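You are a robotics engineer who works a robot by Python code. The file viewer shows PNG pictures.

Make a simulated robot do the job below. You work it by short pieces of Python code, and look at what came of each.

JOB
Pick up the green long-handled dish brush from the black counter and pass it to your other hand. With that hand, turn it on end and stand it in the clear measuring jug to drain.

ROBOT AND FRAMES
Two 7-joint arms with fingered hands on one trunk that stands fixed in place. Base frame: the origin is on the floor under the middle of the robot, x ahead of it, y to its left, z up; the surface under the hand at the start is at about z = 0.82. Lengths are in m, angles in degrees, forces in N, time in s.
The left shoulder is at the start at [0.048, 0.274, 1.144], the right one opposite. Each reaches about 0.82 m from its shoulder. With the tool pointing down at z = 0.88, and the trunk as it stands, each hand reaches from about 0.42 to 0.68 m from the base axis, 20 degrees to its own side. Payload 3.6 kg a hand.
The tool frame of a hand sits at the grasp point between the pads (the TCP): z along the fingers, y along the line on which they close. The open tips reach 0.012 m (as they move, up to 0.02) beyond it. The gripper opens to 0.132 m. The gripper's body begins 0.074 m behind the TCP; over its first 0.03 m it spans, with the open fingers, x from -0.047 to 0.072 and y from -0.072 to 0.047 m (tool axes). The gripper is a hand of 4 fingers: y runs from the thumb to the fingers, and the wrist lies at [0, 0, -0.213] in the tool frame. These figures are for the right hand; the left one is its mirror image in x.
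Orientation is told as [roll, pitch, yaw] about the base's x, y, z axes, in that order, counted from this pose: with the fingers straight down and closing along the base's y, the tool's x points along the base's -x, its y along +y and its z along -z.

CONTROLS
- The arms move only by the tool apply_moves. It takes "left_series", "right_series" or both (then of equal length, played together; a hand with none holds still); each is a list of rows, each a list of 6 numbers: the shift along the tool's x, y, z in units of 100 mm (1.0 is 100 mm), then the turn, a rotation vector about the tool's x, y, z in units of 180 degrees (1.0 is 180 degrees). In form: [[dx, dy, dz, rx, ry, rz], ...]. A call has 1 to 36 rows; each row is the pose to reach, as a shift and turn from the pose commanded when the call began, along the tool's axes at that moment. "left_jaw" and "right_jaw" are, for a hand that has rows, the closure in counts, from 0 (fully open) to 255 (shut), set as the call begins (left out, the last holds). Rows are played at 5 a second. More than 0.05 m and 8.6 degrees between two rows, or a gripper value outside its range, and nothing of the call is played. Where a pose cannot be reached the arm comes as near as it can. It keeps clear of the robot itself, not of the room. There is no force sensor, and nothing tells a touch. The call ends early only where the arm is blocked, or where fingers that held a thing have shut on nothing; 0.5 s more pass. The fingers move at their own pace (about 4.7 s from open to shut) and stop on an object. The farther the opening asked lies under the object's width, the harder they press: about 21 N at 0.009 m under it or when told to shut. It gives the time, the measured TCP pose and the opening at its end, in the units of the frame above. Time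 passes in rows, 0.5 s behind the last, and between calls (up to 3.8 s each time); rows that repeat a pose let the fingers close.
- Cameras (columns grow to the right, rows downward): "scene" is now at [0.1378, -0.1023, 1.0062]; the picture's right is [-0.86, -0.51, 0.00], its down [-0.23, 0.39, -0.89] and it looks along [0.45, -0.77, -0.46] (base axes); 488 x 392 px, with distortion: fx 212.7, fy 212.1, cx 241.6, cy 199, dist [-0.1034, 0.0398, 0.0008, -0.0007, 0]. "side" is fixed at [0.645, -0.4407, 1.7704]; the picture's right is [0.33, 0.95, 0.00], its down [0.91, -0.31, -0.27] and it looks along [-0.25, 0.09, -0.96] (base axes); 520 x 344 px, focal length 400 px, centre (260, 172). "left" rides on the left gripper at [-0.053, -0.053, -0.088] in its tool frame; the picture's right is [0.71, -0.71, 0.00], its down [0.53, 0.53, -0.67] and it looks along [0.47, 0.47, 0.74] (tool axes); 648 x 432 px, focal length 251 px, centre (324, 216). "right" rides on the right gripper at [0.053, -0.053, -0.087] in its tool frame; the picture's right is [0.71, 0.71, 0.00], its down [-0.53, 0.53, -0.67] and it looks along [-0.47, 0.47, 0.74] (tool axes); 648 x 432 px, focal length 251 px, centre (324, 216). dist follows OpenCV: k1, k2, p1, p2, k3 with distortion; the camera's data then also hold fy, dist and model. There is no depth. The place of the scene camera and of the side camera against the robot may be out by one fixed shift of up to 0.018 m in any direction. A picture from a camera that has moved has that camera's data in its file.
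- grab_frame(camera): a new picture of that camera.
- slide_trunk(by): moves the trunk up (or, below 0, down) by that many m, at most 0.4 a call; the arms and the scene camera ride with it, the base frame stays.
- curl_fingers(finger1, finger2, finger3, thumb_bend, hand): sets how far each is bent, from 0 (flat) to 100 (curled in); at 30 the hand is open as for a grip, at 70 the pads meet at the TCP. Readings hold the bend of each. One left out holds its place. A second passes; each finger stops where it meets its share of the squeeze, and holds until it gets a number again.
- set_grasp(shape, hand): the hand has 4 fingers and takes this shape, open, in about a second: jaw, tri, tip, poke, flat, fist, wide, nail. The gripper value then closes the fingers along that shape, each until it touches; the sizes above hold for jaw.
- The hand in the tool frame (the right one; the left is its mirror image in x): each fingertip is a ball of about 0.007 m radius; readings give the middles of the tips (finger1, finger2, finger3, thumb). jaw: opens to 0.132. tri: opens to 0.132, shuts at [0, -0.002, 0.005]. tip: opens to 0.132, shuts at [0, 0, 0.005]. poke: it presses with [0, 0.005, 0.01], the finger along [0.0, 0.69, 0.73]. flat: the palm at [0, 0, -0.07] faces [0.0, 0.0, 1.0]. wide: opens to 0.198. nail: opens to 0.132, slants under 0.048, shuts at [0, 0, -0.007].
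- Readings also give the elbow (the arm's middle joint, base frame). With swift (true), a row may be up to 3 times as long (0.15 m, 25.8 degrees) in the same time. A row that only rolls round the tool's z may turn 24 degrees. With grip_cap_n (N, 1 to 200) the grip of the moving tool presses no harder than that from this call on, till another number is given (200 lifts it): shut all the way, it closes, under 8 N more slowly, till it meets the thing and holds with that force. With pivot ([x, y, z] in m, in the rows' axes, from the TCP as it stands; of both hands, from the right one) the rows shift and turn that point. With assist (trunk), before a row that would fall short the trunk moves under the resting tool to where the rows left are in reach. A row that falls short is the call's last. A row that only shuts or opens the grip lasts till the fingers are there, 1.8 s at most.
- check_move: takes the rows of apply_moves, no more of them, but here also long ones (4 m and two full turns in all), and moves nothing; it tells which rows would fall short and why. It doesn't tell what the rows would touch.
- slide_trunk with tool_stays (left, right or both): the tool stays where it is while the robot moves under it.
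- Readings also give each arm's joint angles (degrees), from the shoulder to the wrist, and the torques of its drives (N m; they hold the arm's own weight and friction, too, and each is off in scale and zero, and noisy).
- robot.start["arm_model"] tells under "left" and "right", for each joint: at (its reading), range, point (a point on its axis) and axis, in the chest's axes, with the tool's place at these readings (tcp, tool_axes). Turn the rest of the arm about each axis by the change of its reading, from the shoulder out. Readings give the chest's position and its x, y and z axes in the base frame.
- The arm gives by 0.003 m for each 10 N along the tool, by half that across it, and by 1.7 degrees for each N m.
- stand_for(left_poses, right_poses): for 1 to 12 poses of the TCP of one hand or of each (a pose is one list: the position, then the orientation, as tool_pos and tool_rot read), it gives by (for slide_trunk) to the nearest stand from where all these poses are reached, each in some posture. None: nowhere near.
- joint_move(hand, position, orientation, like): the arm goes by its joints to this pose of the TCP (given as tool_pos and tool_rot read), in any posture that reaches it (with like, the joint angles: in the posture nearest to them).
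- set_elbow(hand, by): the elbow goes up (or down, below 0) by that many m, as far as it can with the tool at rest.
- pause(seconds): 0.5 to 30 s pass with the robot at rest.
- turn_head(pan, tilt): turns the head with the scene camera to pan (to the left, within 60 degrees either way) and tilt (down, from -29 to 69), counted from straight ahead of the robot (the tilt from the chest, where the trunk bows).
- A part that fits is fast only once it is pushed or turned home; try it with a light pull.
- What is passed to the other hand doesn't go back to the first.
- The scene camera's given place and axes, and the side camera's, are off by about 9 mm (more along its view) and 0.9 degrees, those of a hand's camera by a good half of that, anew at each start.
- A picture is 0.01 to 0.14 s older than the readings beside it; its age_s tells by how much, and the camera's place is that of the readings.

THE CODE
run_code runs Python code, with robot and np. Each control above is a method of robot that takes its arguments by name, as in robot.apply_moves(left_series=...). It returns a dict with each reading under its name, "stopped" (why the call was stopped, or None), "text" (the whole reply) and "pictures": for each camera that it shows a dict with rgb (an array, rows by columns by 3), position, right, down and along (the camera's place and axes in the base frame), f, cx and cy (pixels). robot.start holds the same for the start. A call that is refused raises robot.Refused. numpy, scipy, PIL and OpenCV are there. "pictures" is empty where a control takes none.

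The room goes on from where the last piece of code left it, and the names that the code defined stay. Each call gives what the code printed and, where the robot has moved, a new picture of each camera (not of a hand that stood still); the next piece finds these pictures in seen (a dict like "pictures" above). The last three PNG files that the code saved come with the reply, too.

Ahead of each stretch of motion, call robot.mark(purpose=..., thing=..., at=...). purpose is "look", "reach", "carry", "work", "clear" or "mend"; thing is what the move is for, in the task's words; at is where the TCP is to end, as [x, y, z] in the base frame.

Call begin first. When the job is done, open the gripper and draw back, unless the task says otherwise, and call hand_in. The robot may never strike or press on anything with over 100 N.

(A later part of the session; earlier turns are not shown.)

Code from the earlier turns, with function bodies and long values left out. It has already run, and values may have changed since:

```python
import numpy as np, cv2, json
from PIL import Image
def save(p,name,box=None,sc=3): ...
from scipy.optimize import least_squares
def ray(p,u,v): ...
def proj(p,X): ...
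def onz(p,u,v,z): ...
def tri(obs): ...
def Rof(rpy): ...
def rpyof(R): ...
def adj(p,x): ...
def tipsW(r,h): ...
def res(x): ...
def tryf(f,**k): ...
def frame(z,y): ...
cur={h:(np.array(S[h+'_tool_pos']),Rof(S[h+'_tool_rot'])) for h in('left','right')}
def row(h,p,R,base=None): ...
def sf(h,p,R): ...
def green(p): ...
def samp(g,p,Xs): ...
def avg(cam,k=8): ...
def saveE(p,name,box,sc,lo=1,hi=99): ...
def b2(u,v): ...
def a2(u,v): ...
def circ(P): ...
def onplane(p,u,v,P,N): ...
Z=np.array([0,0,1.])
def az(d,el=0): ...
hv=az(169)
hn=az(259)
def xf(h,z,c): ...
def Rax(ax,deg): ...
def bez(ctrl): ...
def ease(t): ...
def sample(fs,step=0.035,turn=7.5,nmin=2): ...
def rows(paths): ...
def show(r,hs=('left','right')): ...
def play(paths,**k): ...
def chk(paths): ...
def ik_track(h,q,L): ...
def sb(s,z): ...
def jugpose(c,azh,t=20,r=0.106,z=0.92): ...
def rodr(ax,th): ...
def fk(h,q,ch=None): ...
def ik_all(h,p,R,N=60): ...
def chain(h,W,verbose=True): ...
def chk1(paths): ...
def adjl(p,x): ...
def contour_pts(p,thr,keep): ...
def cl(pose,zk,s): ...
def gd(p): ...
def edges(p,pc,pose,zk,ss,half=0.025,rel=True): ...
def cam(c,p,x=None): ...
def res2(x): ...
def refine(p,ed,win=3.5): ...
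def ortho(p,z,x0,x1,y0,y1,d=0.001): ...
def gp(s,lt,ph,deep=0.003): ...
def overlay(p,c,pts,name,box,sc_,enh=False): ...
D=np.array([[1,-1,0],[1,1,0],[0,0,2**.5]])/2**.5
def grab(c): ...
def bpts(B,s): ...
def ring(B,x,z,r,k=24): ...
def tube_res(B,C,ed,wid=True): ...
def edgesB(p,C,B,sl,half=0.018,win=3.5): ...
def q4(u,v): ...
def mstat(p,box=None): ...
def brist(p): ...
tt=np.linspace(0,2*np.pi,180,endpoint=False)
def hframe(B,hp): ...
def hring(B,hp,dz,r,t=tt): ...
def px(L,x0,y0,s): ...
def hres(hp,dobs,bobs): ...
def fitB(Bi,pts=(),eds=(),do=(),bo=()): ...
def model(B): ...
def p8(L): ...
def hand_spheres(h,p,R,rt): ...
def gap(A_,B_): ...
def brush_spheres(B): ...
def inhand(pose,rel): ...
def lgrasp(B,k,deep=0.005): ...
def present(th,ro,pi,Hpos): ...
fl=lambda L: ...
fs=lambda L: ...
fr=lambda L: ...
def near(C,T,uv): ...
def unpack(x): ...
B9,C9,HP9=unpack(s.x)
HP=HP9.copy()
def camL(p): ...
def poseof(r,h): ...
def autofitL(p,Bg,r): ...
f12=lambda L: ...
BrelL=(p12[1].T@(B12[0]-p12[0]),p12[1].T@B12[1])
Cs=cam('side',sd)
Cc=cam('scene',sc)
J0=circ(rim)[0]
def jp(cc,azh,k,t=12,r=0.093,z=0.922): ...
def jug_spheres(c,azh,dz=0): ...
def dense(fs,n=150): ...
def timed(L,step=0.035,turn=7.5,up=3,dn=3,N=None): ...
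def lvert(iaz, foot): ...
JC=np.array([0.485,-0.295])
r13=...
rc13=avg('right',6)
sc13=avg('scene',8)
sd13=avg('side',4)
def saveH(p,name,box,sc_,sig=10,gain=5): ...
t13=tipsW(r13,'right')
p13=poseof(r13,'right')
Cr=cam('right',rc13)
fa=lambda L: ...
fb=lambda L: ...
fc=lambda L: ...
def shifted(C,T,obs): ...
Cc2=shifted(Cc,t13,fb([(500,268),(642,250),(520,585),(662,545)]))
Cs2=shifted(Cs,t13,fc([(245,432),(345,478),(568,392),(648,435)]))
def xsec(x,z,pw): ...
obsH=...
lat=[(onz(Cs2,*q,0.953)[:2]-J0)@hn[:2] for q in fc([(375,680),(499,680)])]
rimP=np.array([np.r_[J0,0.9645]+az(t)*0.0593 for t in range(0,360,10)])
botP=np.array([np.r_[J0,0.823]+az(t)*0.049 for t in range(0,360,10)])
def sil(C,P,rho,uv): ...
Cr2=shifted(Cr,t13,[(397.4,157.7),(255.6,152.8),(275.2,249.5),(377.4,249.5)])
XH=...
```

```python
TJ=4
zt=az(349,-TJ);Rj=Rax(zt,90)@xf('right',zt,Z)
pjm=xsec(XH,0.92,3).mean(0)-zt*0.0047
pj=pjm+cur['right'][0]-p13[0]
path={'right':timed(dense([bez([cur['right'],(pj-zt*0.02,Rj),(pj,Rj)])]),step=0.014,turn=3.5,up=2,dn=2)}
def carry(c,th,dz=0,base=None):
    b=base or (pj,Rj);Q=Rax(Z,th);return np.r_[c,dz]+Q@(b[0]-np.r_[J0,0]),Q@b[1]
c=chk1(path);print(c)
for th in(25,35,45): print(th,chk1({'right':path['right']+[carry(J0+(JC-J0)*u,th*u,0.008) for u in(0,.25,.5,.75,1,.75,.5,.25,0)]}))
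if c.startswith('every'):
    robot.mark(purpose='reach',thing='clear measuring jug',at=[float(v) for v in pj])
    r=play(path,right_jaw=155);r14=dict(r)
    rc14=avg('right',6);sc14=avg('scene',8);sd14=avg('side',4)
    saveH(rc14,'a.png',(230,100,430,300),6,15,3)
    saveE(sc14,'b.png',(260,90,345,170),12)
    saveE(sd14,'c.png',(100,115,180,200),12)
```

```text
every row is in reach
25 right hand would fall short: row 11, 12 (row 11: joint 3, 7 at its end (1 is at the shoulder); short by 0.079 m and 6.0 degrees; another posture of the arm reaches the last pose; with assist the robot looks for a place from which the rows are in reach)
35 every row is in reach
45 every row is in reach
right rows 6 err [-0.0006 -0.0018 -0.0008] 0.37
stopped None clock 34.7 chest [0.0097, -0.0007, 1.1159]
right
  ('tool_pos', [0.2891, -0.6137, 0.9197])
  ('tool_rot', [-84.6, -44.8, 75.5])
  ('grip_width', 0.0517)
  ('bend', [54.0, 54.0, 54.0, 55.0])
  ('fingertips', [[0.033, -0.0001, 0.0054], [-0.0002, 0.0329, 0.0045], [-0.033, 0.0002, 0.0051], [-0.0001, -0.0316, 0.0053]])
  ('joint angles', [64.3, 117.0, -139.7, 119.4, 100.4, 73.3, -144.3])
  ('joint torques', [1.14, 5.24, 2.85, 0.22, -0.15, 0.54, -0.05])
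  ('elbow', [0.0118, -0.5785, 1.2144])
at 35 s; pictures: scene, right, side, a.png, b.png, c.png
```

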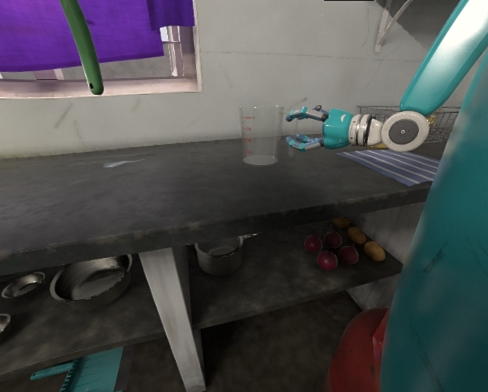

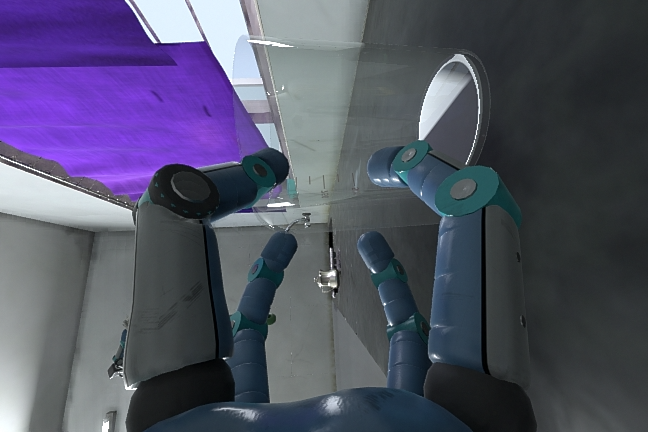

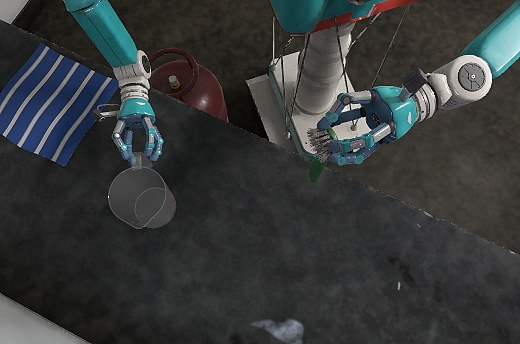

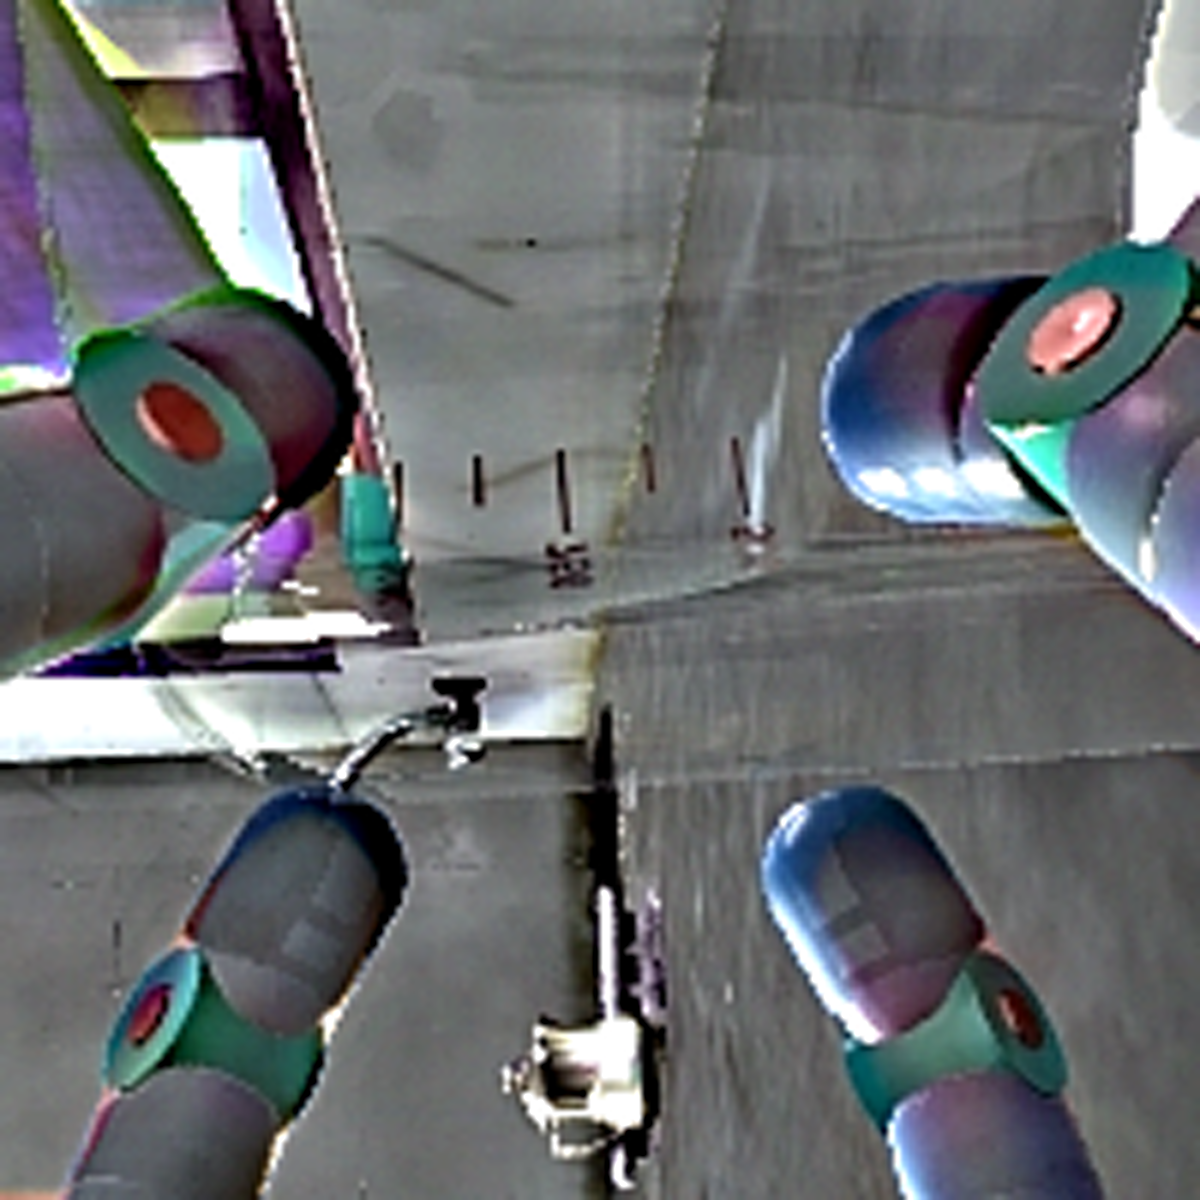

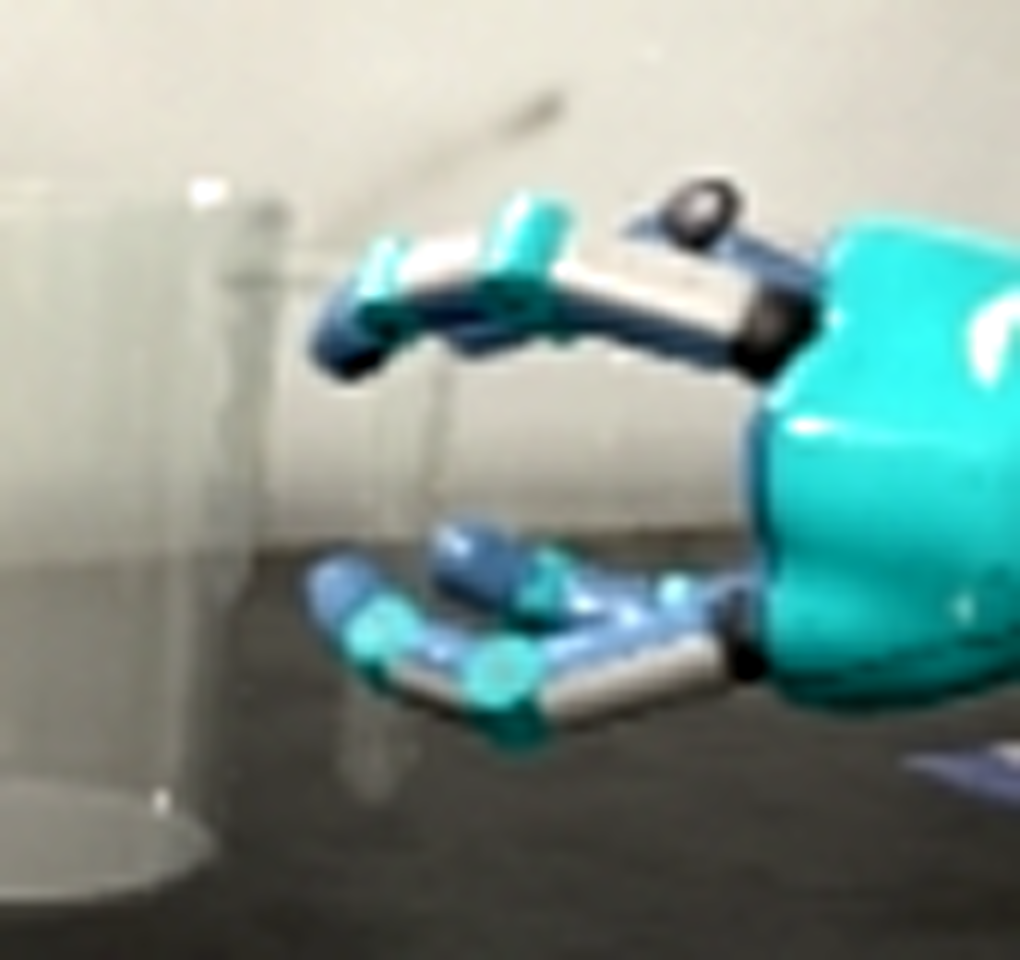

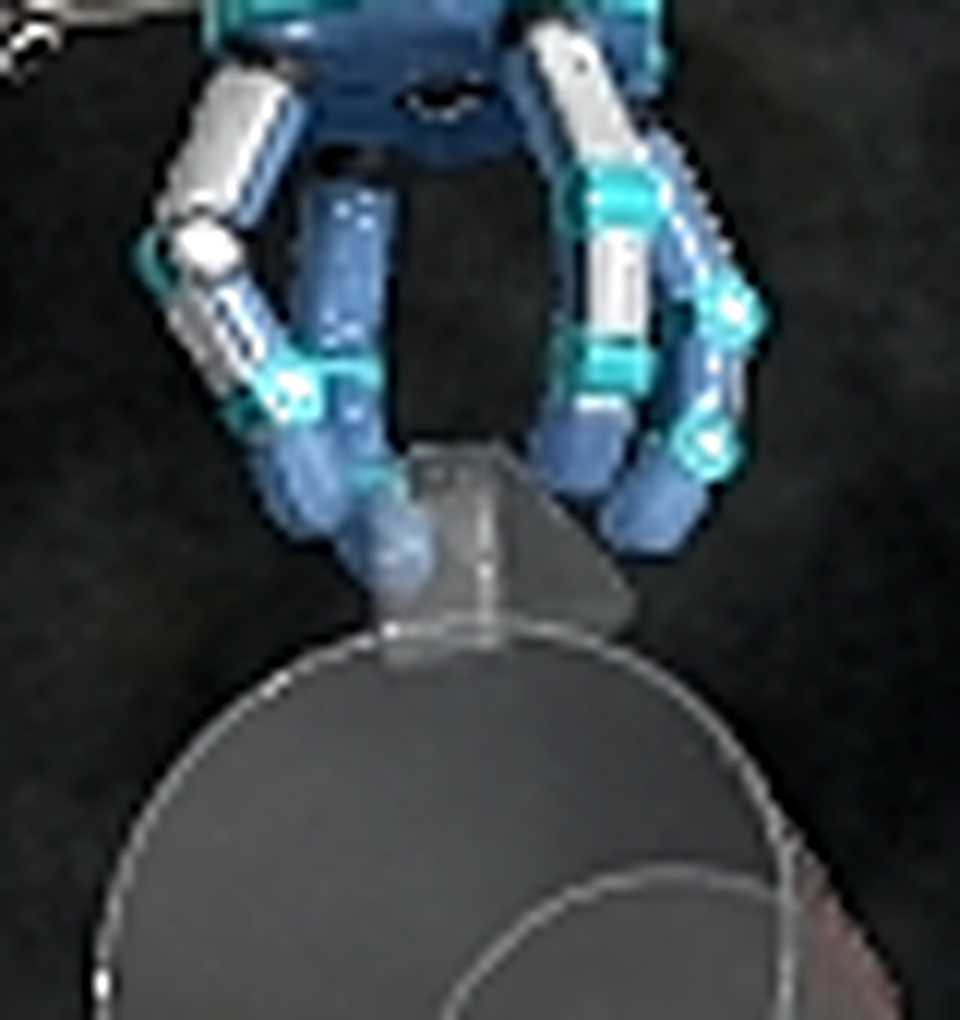

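```python
pj=cur['right'][0]-hn*0.0012
robot.mark(purpose='reach',thing='clear measuring jug',at=[float(v) for v in pj])
r=play({'right':[(pj,Rj)]*5},right_jaw=255,grip_cap_n=9);r15=dict(r)
rc15=avg('right',6);sc15=avg('scene',8);sd15=avg('side',4)
saveH(rc15,'a.png',(230,100,430,300),6,15,3)
saveE(sc15,'b.png',(230,90,345,170),10)
saveE(sd15,'c.png',(100,115,190,235),9)
```

```text
right rows 5 err [ 0.0015 -0.0015 -0.0011] 0.33
stopped None clock 36.2 chest [0.0099, -0.0007, 1.1159]
right
  ('tool_pos', [0.2915, -0.6122, 0.9194])
  ('tool_rot', [-84.5, -45.0, 75.4])
  ('grip_width', 0.0302)
  ('bend', [61.0, 61.0, 61.0, 61.0])
  ('fingertips', [[0.0216, 0.0, 0.0051], [0.0006, 0.0223, 0.0044], [-0.0219, 0.0007, 0.0055], [-0.0001, -0.0214, 0.0046]])
  ('joint angles', [64.3, 117.0, -139.6, 119.7, 100.5, 73.3, -144.6])
  ('joint torques', [0.86, 4.68, 2.73, -0.24, -0.1, 0.6, -0.01])
  ('elbow', [0.0118, -0.5785, 1.2144])
at 36 s; pictures: scene, right, side, a.png, b.png, c.png
```

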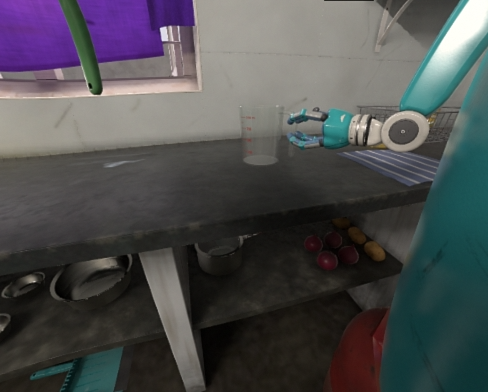

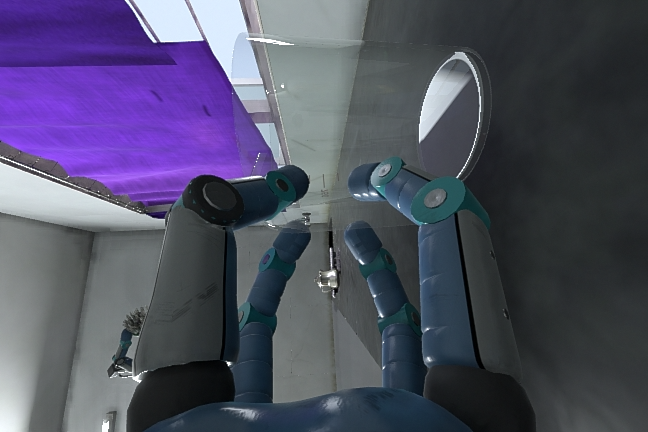

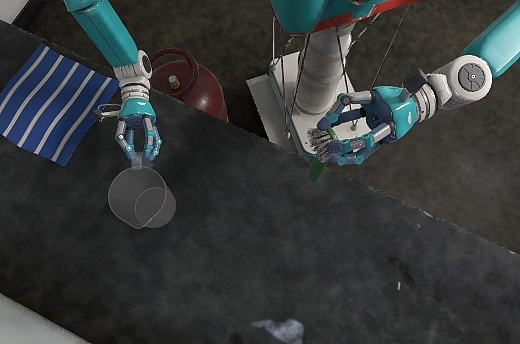

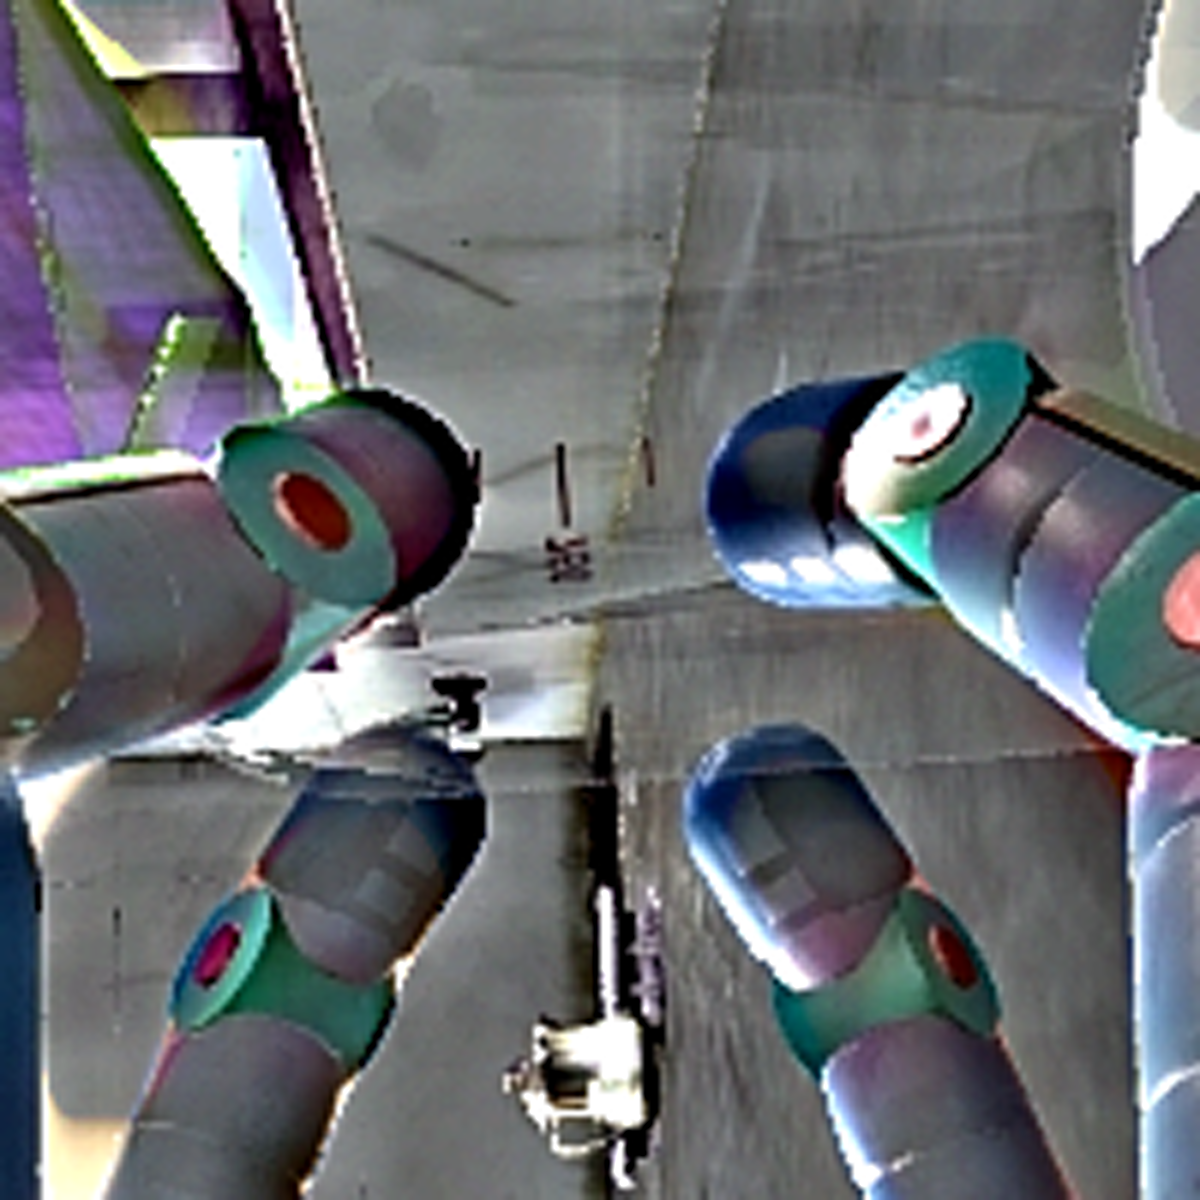

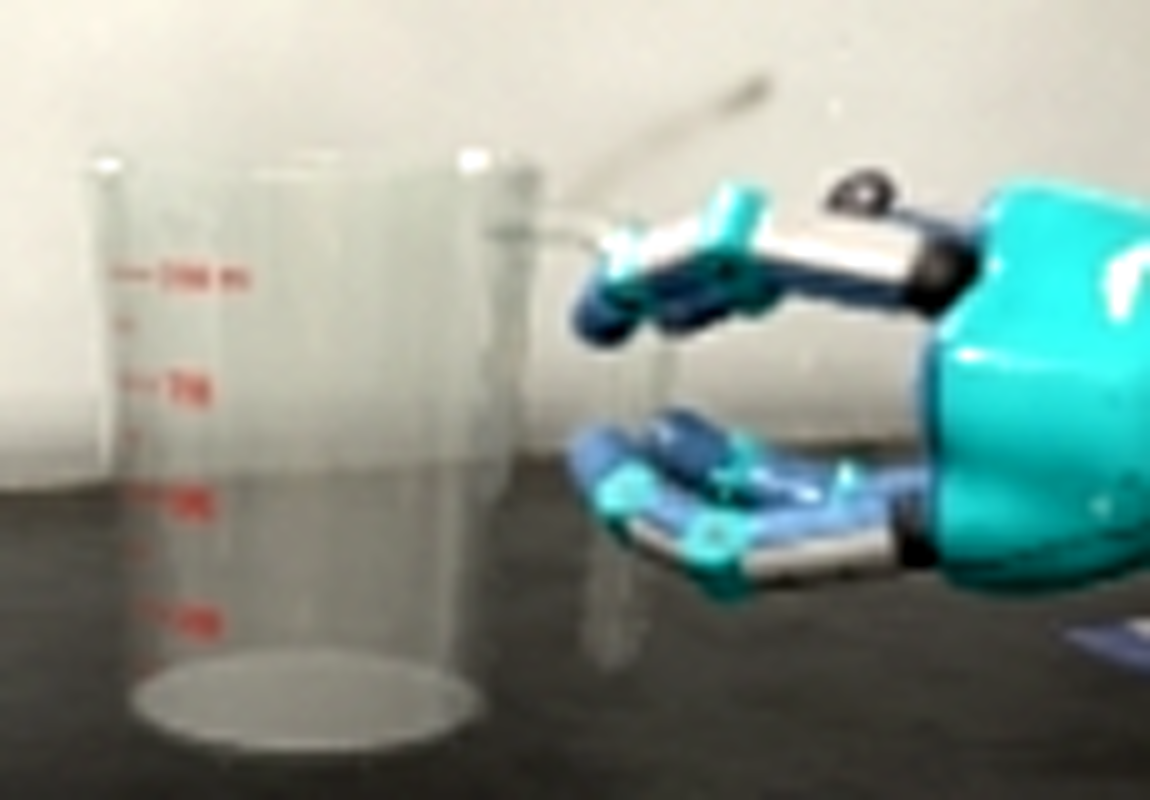

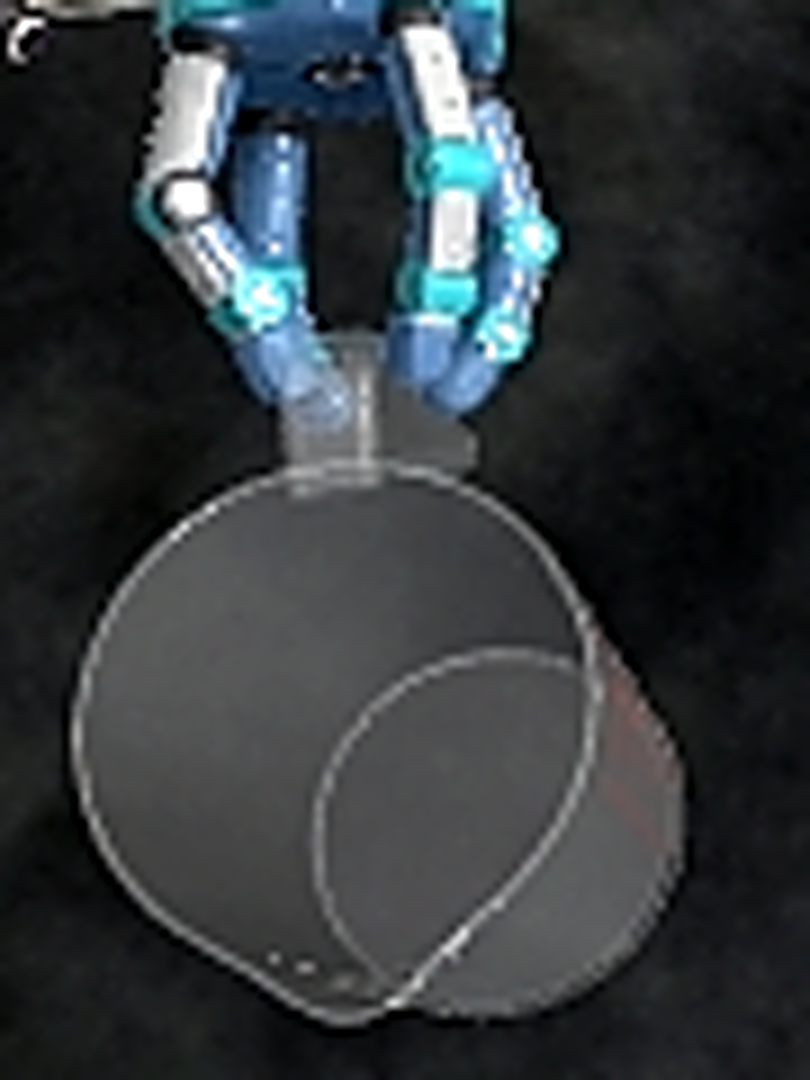

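```python
PJ=(pj.copy(),Rj.copy())
robot.mark(purpose='carry',thing='clear measuring jug, into the left hand\'s reach',at=[float(v) for v in carry(JC,45)[0]])
r=play({'right':[(pj+Z*d,Rj) for d in(0.001,0.004,0.009,0.012)]},grip_cap_n=14);r16=dict(r)
rc16=avg('right',4);sc16=avg('scene',8);sd16=avg('side',4)
save(np.vstack([rc15['rgb'][20:260,220:520],rc16['rgb'][20:260,220:520]]),'a.png',None,2.6)
saveE(sc16,'b.png',(230,90,345,170),10)
saveE(sd16,'c.png',(100,115,190,235),9)
```

```text
right rows 4 err [-0.0002  0.0002 -0.0001] 0.35
stopped None clock 37.5 chest [0.0085, -0.0015, 1.1183]
right
  ('tool_pos', [0.2898, -0.6105, 0.9324])
  ('tool_rot', [-84.1, -45.0, 75.1])
  ('grip_width', 0.0306)
  ('bend', [62.0, 62.0, 61.0, 61.0])
  ('fingertips', [[0.0205, 0.0001, 0.004], [-0.0005, 0.0209, 0.0046], [-0.0208, -0.0002, 0.0047], [-0.0001, -0.0214, 0.0046]])
  ('joint angles', [54.0, 119.1, -128.5, 121.9, 100.9, 71.9, -144.1])
  ('joint torques', [1.46, 7.7, 3.76, -0.03, -0.19, 0.95, -0.06])
  ('elbow', [0.0043, -0.5728, 1.2272])
at 37 s; pictures: scene, right, side, a.png, b.png, c.png
```

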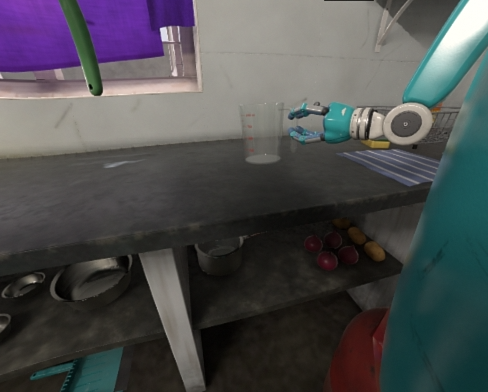

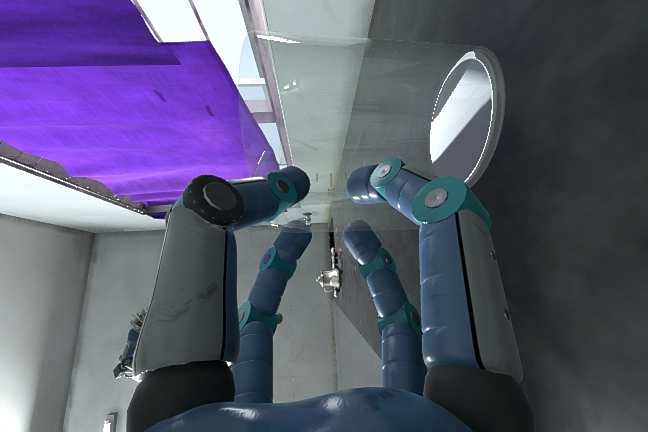

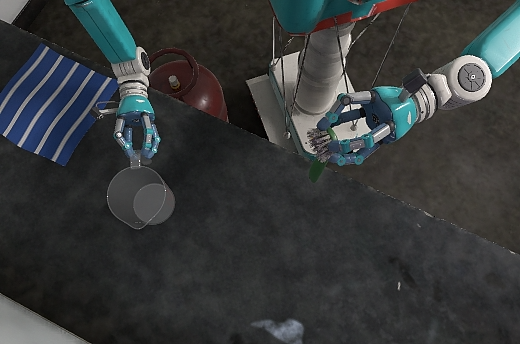

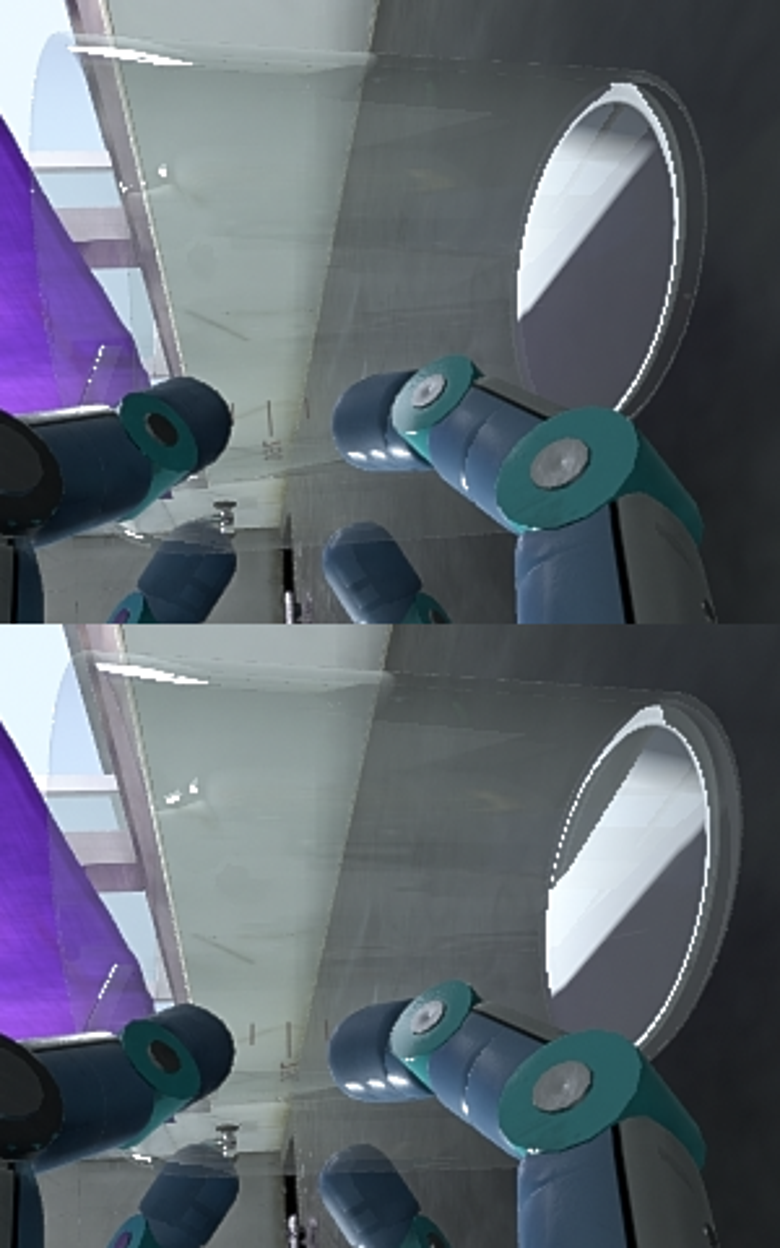

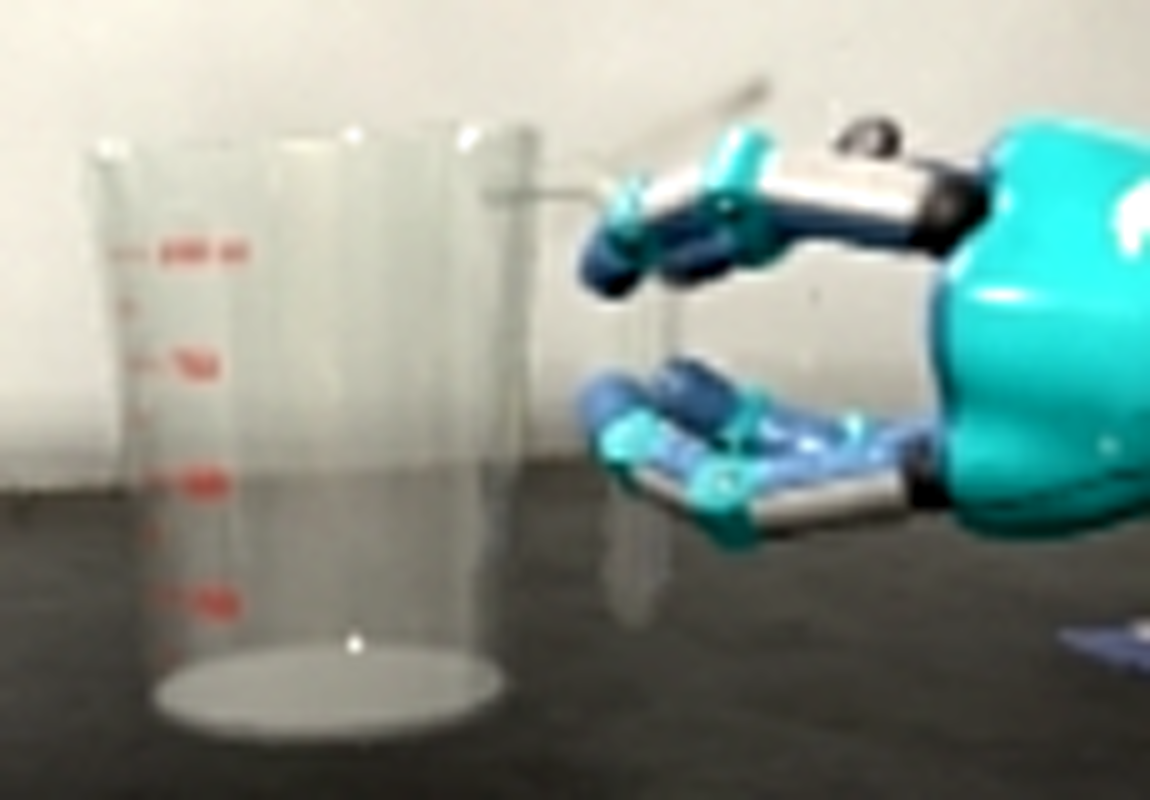

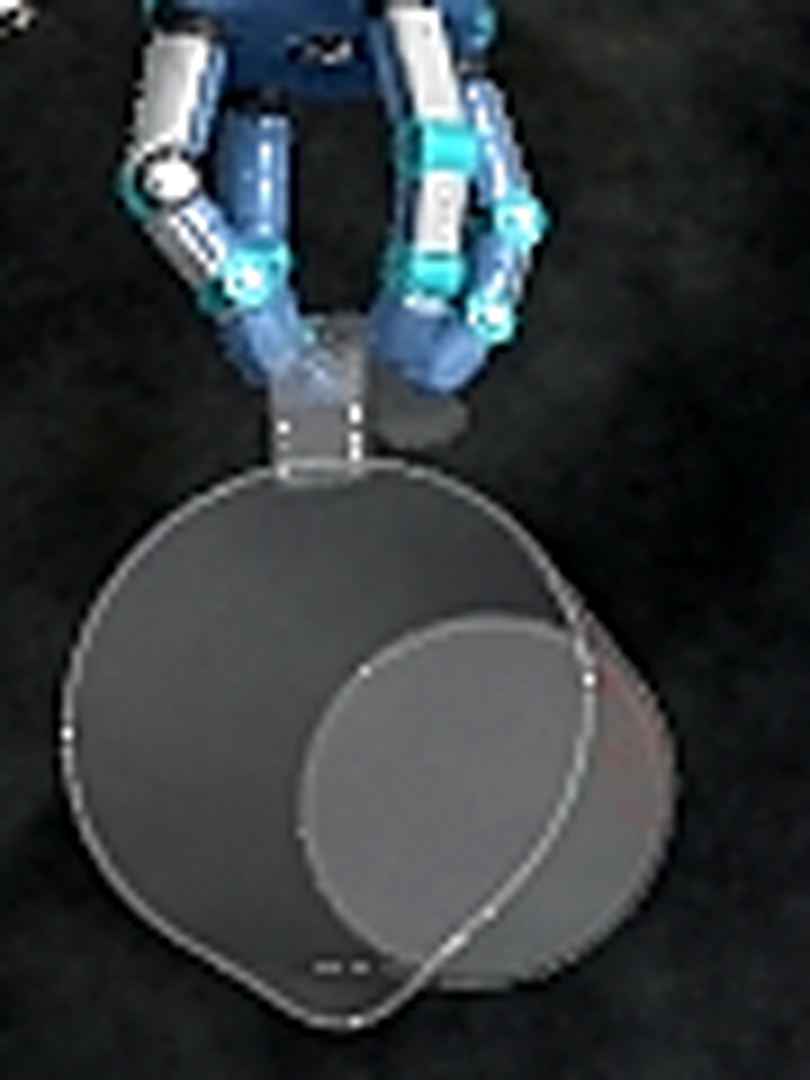

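```python
lc16=avg('left',2);p16=poseof(r16,'left');Cl=camL(lc16)
Bg=inhand(p16,BrelL)
ed=edgesB(lc16,Cl,Bg,np.arange(0.02,0.17,0.02),half=0.02,win=3)
Ccn=adj(cam('scene',sc16),np.array([-0.0049,0.0053,0.0007,0.0009,-0.0015,0.0004]))
eds=edgesB(sc16,Ccn,Bg,np.arange(0.01,0.13,0.02),half=0.025,win=0.3)
B16=fitB(Bg,[(Cl,hframe((np.zeros(3),np.eye(3)),HP)[0],proj(Cl,hframe(Bg,HP)[0])[0],1)],[(Cl,ed,True),(Ccn,eds,False)],[(Cl,f12([(962,320),(985,255),(1040,208),(1110,197),(1180,210),(1240,262),(1258,325),(1235,395),(1000,412)]))])
print(Bg[0],B16[0],hframe(B16,HP)[0])
overlay(lc16,Cl,model(B16),'a.png',(200,100,450,420),3)
overlay(sc16,Ccn,model(B16),'b.png',(30,0,150,110),7,True)
BrelL=(p16[1].T@(B16[0]-p16[0]),p16[1].T@B16[1])
def llean(iaz,foot,lean):
    p,R=lvert(iaz,foot);Q=Rax(az(iaz+90),lean);return np.array(foot)+Q@(p-foot),Q@R
for jc in([0.50,-0.26],[0.52,-0.235],[0.545,-0.21],[0.535,-0.205]):
    for iaz in(-85,-72,-60,-48):
        ft=np.r_[jc,0]+az(iaz)*0.016
        W=[llean(iaz,ft+Z*1.0,0),llean(iaz,ft+Z*0.9,5),llean(iaz,ft+Z*0.84,17)]
        print(jc,round((jc[0]-jc[1]-0.64)/2**.5,3),iaz,chk1({'left':W})[:140])
```

```text
rms 0.68
[ 0.4854 -0.2904  1.0103] [ 0.4835 -0.2874  1.0093] [ 0.4842 -0.2911  1.2229]
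[0.5, -0.26] 0.085 -85 left hand would fall short: row 3 (row 3: the arm would meet the robot's body; short by 0.069 m and 10.0 degrees; no clear posture reaches t
[0.5, -0.26] 0.085 -72 left hand would fall short: row 3 (row 3: the arm would meet the robot's body; short by 0.043 m and 6.0 degrees; no clear posture reaches th
[0.5, -0.26] 0.085 -60 left hand would fall short: row 3 (row 3: the arm would meet the robot's body; short by 0.035 m and 5.0 degrees; no clear posture reaches th
[0.5, -0.26] 0.085 -48 left hand would fall short: row 1, 2, 3 (row 1: joint 5 at its end (1 is at the shoulder); short by 0.006 m and 7.0 degrees; no clear postur
[0.52, -0.235] 0.081 -85 left hand would fall short: row 3 (row 3: the arm would meet the robot's body; short by 0.051 m and 8.0 degrees; no clear posture reaches th
[0.52, -0.235] 0.081 -72 left hand would fall short: row 3 (row 3: the arm would meet the robot's body; short by 0.031 m and 5.0 degrees; no clear posture reaches th
[0.52, -0.235] 0.081 -60 left hand would fall short: row 3 (row 3: the arm would meet the robot's body; short by 0.01 m and 2.0 degrees; no clear posture reaches the
[0.52, -0.235] 0.081 -48 left hand would fall short: row 1, 2, 3 (row 1: joint 5 at its end (1 is at the shoulder); short by 0.008 m and 5.0 degrees; no clear postur
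[0.545, -0.21] 0.081 -85 left hand would fall short: row 3 (row 3: the arm would meet the robot's body; short by 0.046 m and 7.0 degrees; no clear posture reaches th
[0.545, -0.21] 0.081 -72 left hand would fall short: row 3 (row 3: the arm would meet the robot's body; short by 0.023 m and 3.0 degrees; the last pose is in reach w
[0.545, -0.21] 0.081 -60 every row is in reach
[0.545, -0.21] 0.081 -48 left hand would fall short: row 1, 2, 3 (row 1: joint 5 at its end (1 is at the shoulder); short by 0.003 m and 1.0 degrees; another posture
[0.535, -0.205] 0.071 -85 left hand would fall short: row 3 (row 3: the arm would meet the robot's body; short by 0.031 m and 5.0 degrees; no clear posture reaches th
[0.535, -0.205] 0.071 -72 left hand would fall short: row 3 (row 3: the arm would meet the robot's body; short by 0.01 m and 2.0 degrees; another posture of the arm r
[0.535, -0.205] 0.071 -60 every row is in reach
[0.535, -0.205] 0.071 -48 left hand would fall short: row 1, 2, 3 (row 1: joint 5 at its end (1 is at the shoulder); short by 0.005 m and 2.0 degrees; another posture
at 37 s; pictures: scene, side, a.png, b.png
```

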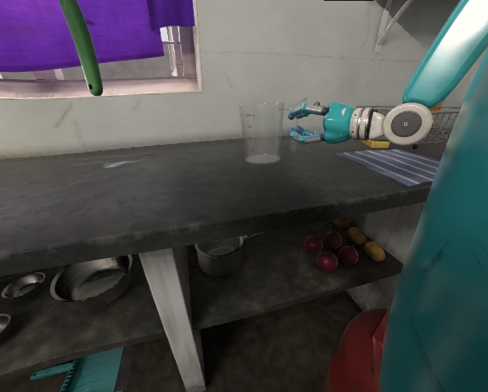

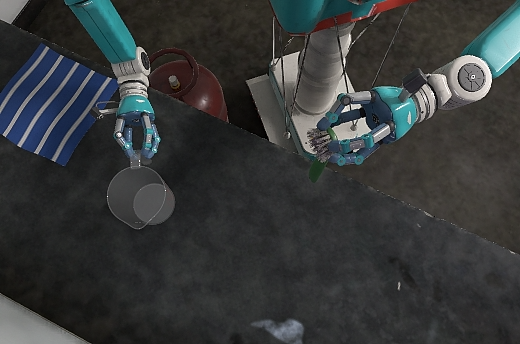

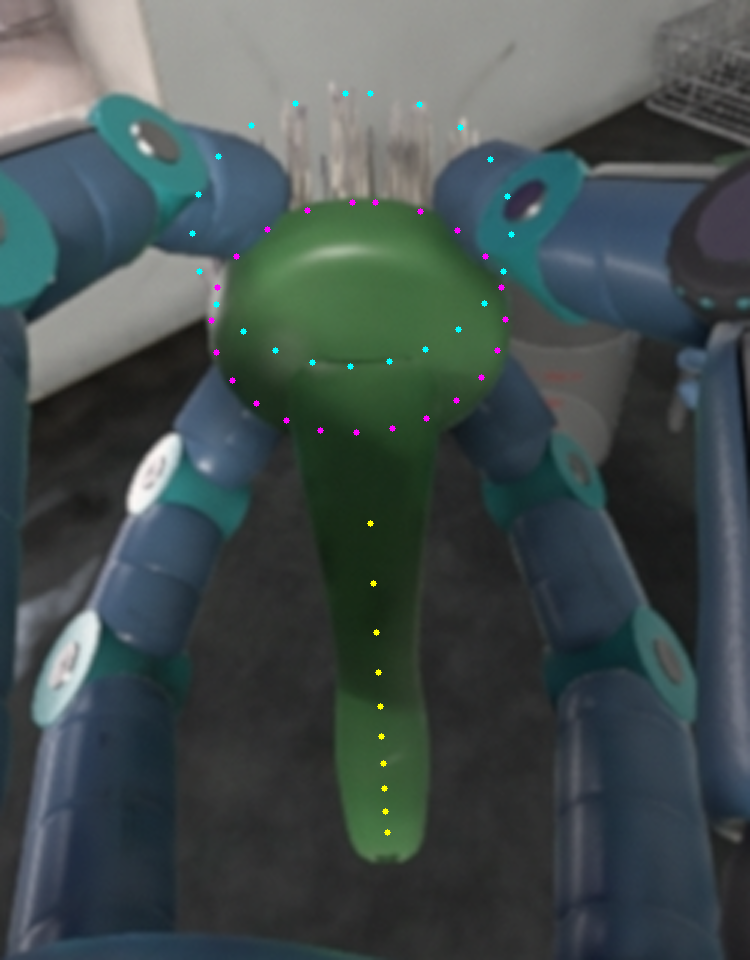

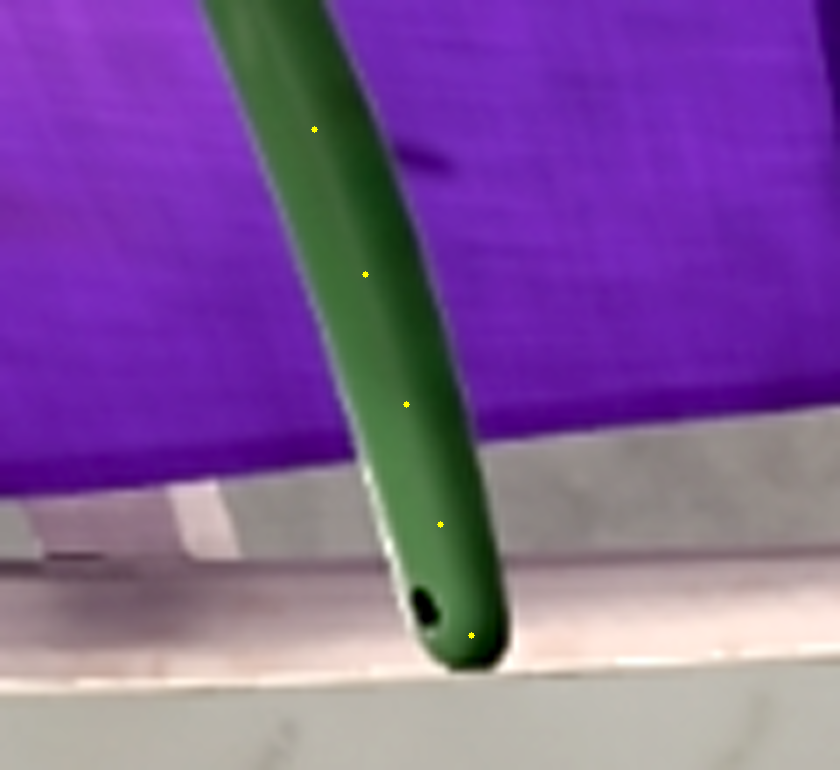

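```python
for uv in[(216,0),(228,90),(239,180)]:
    p=onz(C9['r'],*uv,0.82);print(p,round(p[0]-p[1],3))
JC=np.array([0.542,-0.208]);TH=48;IAZ=-60
PJ=(PJ[0],PJ[1])
def jpose(c,th,dz=0,up=0):
    Q=Rax(Z,th);p=np.r_[c,dz]+Q@(PJ[0]-np.r_[J0,0]);return p,Rax(az(349+th+90),-up)@Q@PJ[1]
def sm(x): x=np.clip(x,0,1);return 3*x*x-2*x**3
n=23;LR=[];LL=[]
ft=np.r_[JC,0]+az(IAZ)*0.008
fL=bez([cur['left'],llean(IAZ,ft+Z*1.008,0)])
for i in range(1,n+1):
    u=sm(i/20);dn=sm((i-16)/7)
    LR.append(jpose(J0+(JC-J0)*u,TH*u,(0.012+0.005*sm(i/3))*(1-dn),3*sm(i/3)*(1-dn)));LL.append(fL(sm((i-6)/14)))
path={'left':LL,'right':LR};c=chk1(path);print(c)
print(chk1({'right':LR[::3]+LR[::-3]+[jpose(J0,0)]}))
print(np.round([gap(brush_spheres(inhand(l,BrelL)),np.r_[hand_spheres('right',*q,0.022),jug_spheres(J0+(JC-J0)*sm((i+1)/20),169+TH*sm((i+1)/20),0.02)]) for i,(l,q) in enumerate(zip(LL,LR))],3))
if c.startswith('every') and p[0]-p[1]<0.655:
    robot.mark(purpose='carry',thing='clear measuring jug, into the left hand\'s reach',at=[float(v) for v in LR[-1][0]])
    r=play(path);r17=dict(r)
    rc17=avg('right',4);sc17=avg('scene',8);sd17=avg('side',4);lc17=avg('left',4)
    save(np.vstack([rc15['rgb'][20:260,220:520],rc17['rgb'][20:260,220:520]]),'a.png',None,2.6)
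    saveE(sc17,'b.png',(0,50,160,260),5)
    saveE(sd17,'c.png',(270,150,400,260),9)
```

```text
[ 0.542  -0.0948  0.82  ] 0.637
[ 0.494  -0.1427  0.82  ] 0.637
[ 0.4378 -0.1974  0.82  ] 0.635
every row is in reach
every row is in reach
[0.283 0.273 0.259 0.239 0.216 0.19  0.162 0.134 0.107 0.081 0.057 0.036
 0.018 0.01  0.014 0.024 0.034 0.04  0.039 0.037 0.037 0.037 0.037]
left rows 23 err [ 0.0006  0.0004 -0.0006] 0.29
right rows 23 err [-0.0005 -0.001   0.0001] 0.35
stopped None clock 42.6 chest [0.0087, 0.0002, 1.1171]
left
  ('tool_pos', [0.5468, -0.2148, 1.2247])
  ('tool_rot', [-91.4, -46.7, 30.8])
  ('grip_width', 0.0348)
  ('bend', [60.0, 59.0, 60.0, 61.0])
  ('fingertips', [[-0.0238, 0.0003, 0.0045], [0.0, 0.026, 0.0047], [0.0235, -0.0003, 0.0037], [0.0003, -0.0221, 0.006]])
  ('joint angles', [95.9, 18.0, -61.5, 78.0, -150.7, 21.9, 12.9])
  ('joint torques', [16.73, 4.05, 6.21, 2.16, -0.25, -0.38, 0.07])
  ('elbow', [0.3607, 0.2406, 1.1658])
right
  ('tool_pos', [0.4588, -0.2687, 0.9206])
  ('tool_rot', [-84.4, -45.1, 123.3])
  ('grip_width', 0.0305)
  ('bend', [62.0, 62.0, 62.0, 61.0])
  ('fingertips', [[0.0205, 0.0001, 0.004], [-0.0005, 0.0209, 0.0046], [-0.0208, -0.0002, 0.0047], [-0.0001, -0.0214, 0.0046]])
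  ('joint angles', [66.4, 85.2, -108.9, 124.9, 100.8, 45.5, -161.6])
  ('joint torques', [7.23, 4.91, 5.26, 1.06, -0.37, 0.67, 0.01])
  ('elbow', [0.1749, -0.563, 1.1442])
at 43 s; pictures: scene, right, left, side, a.png, b.png, c.png
```

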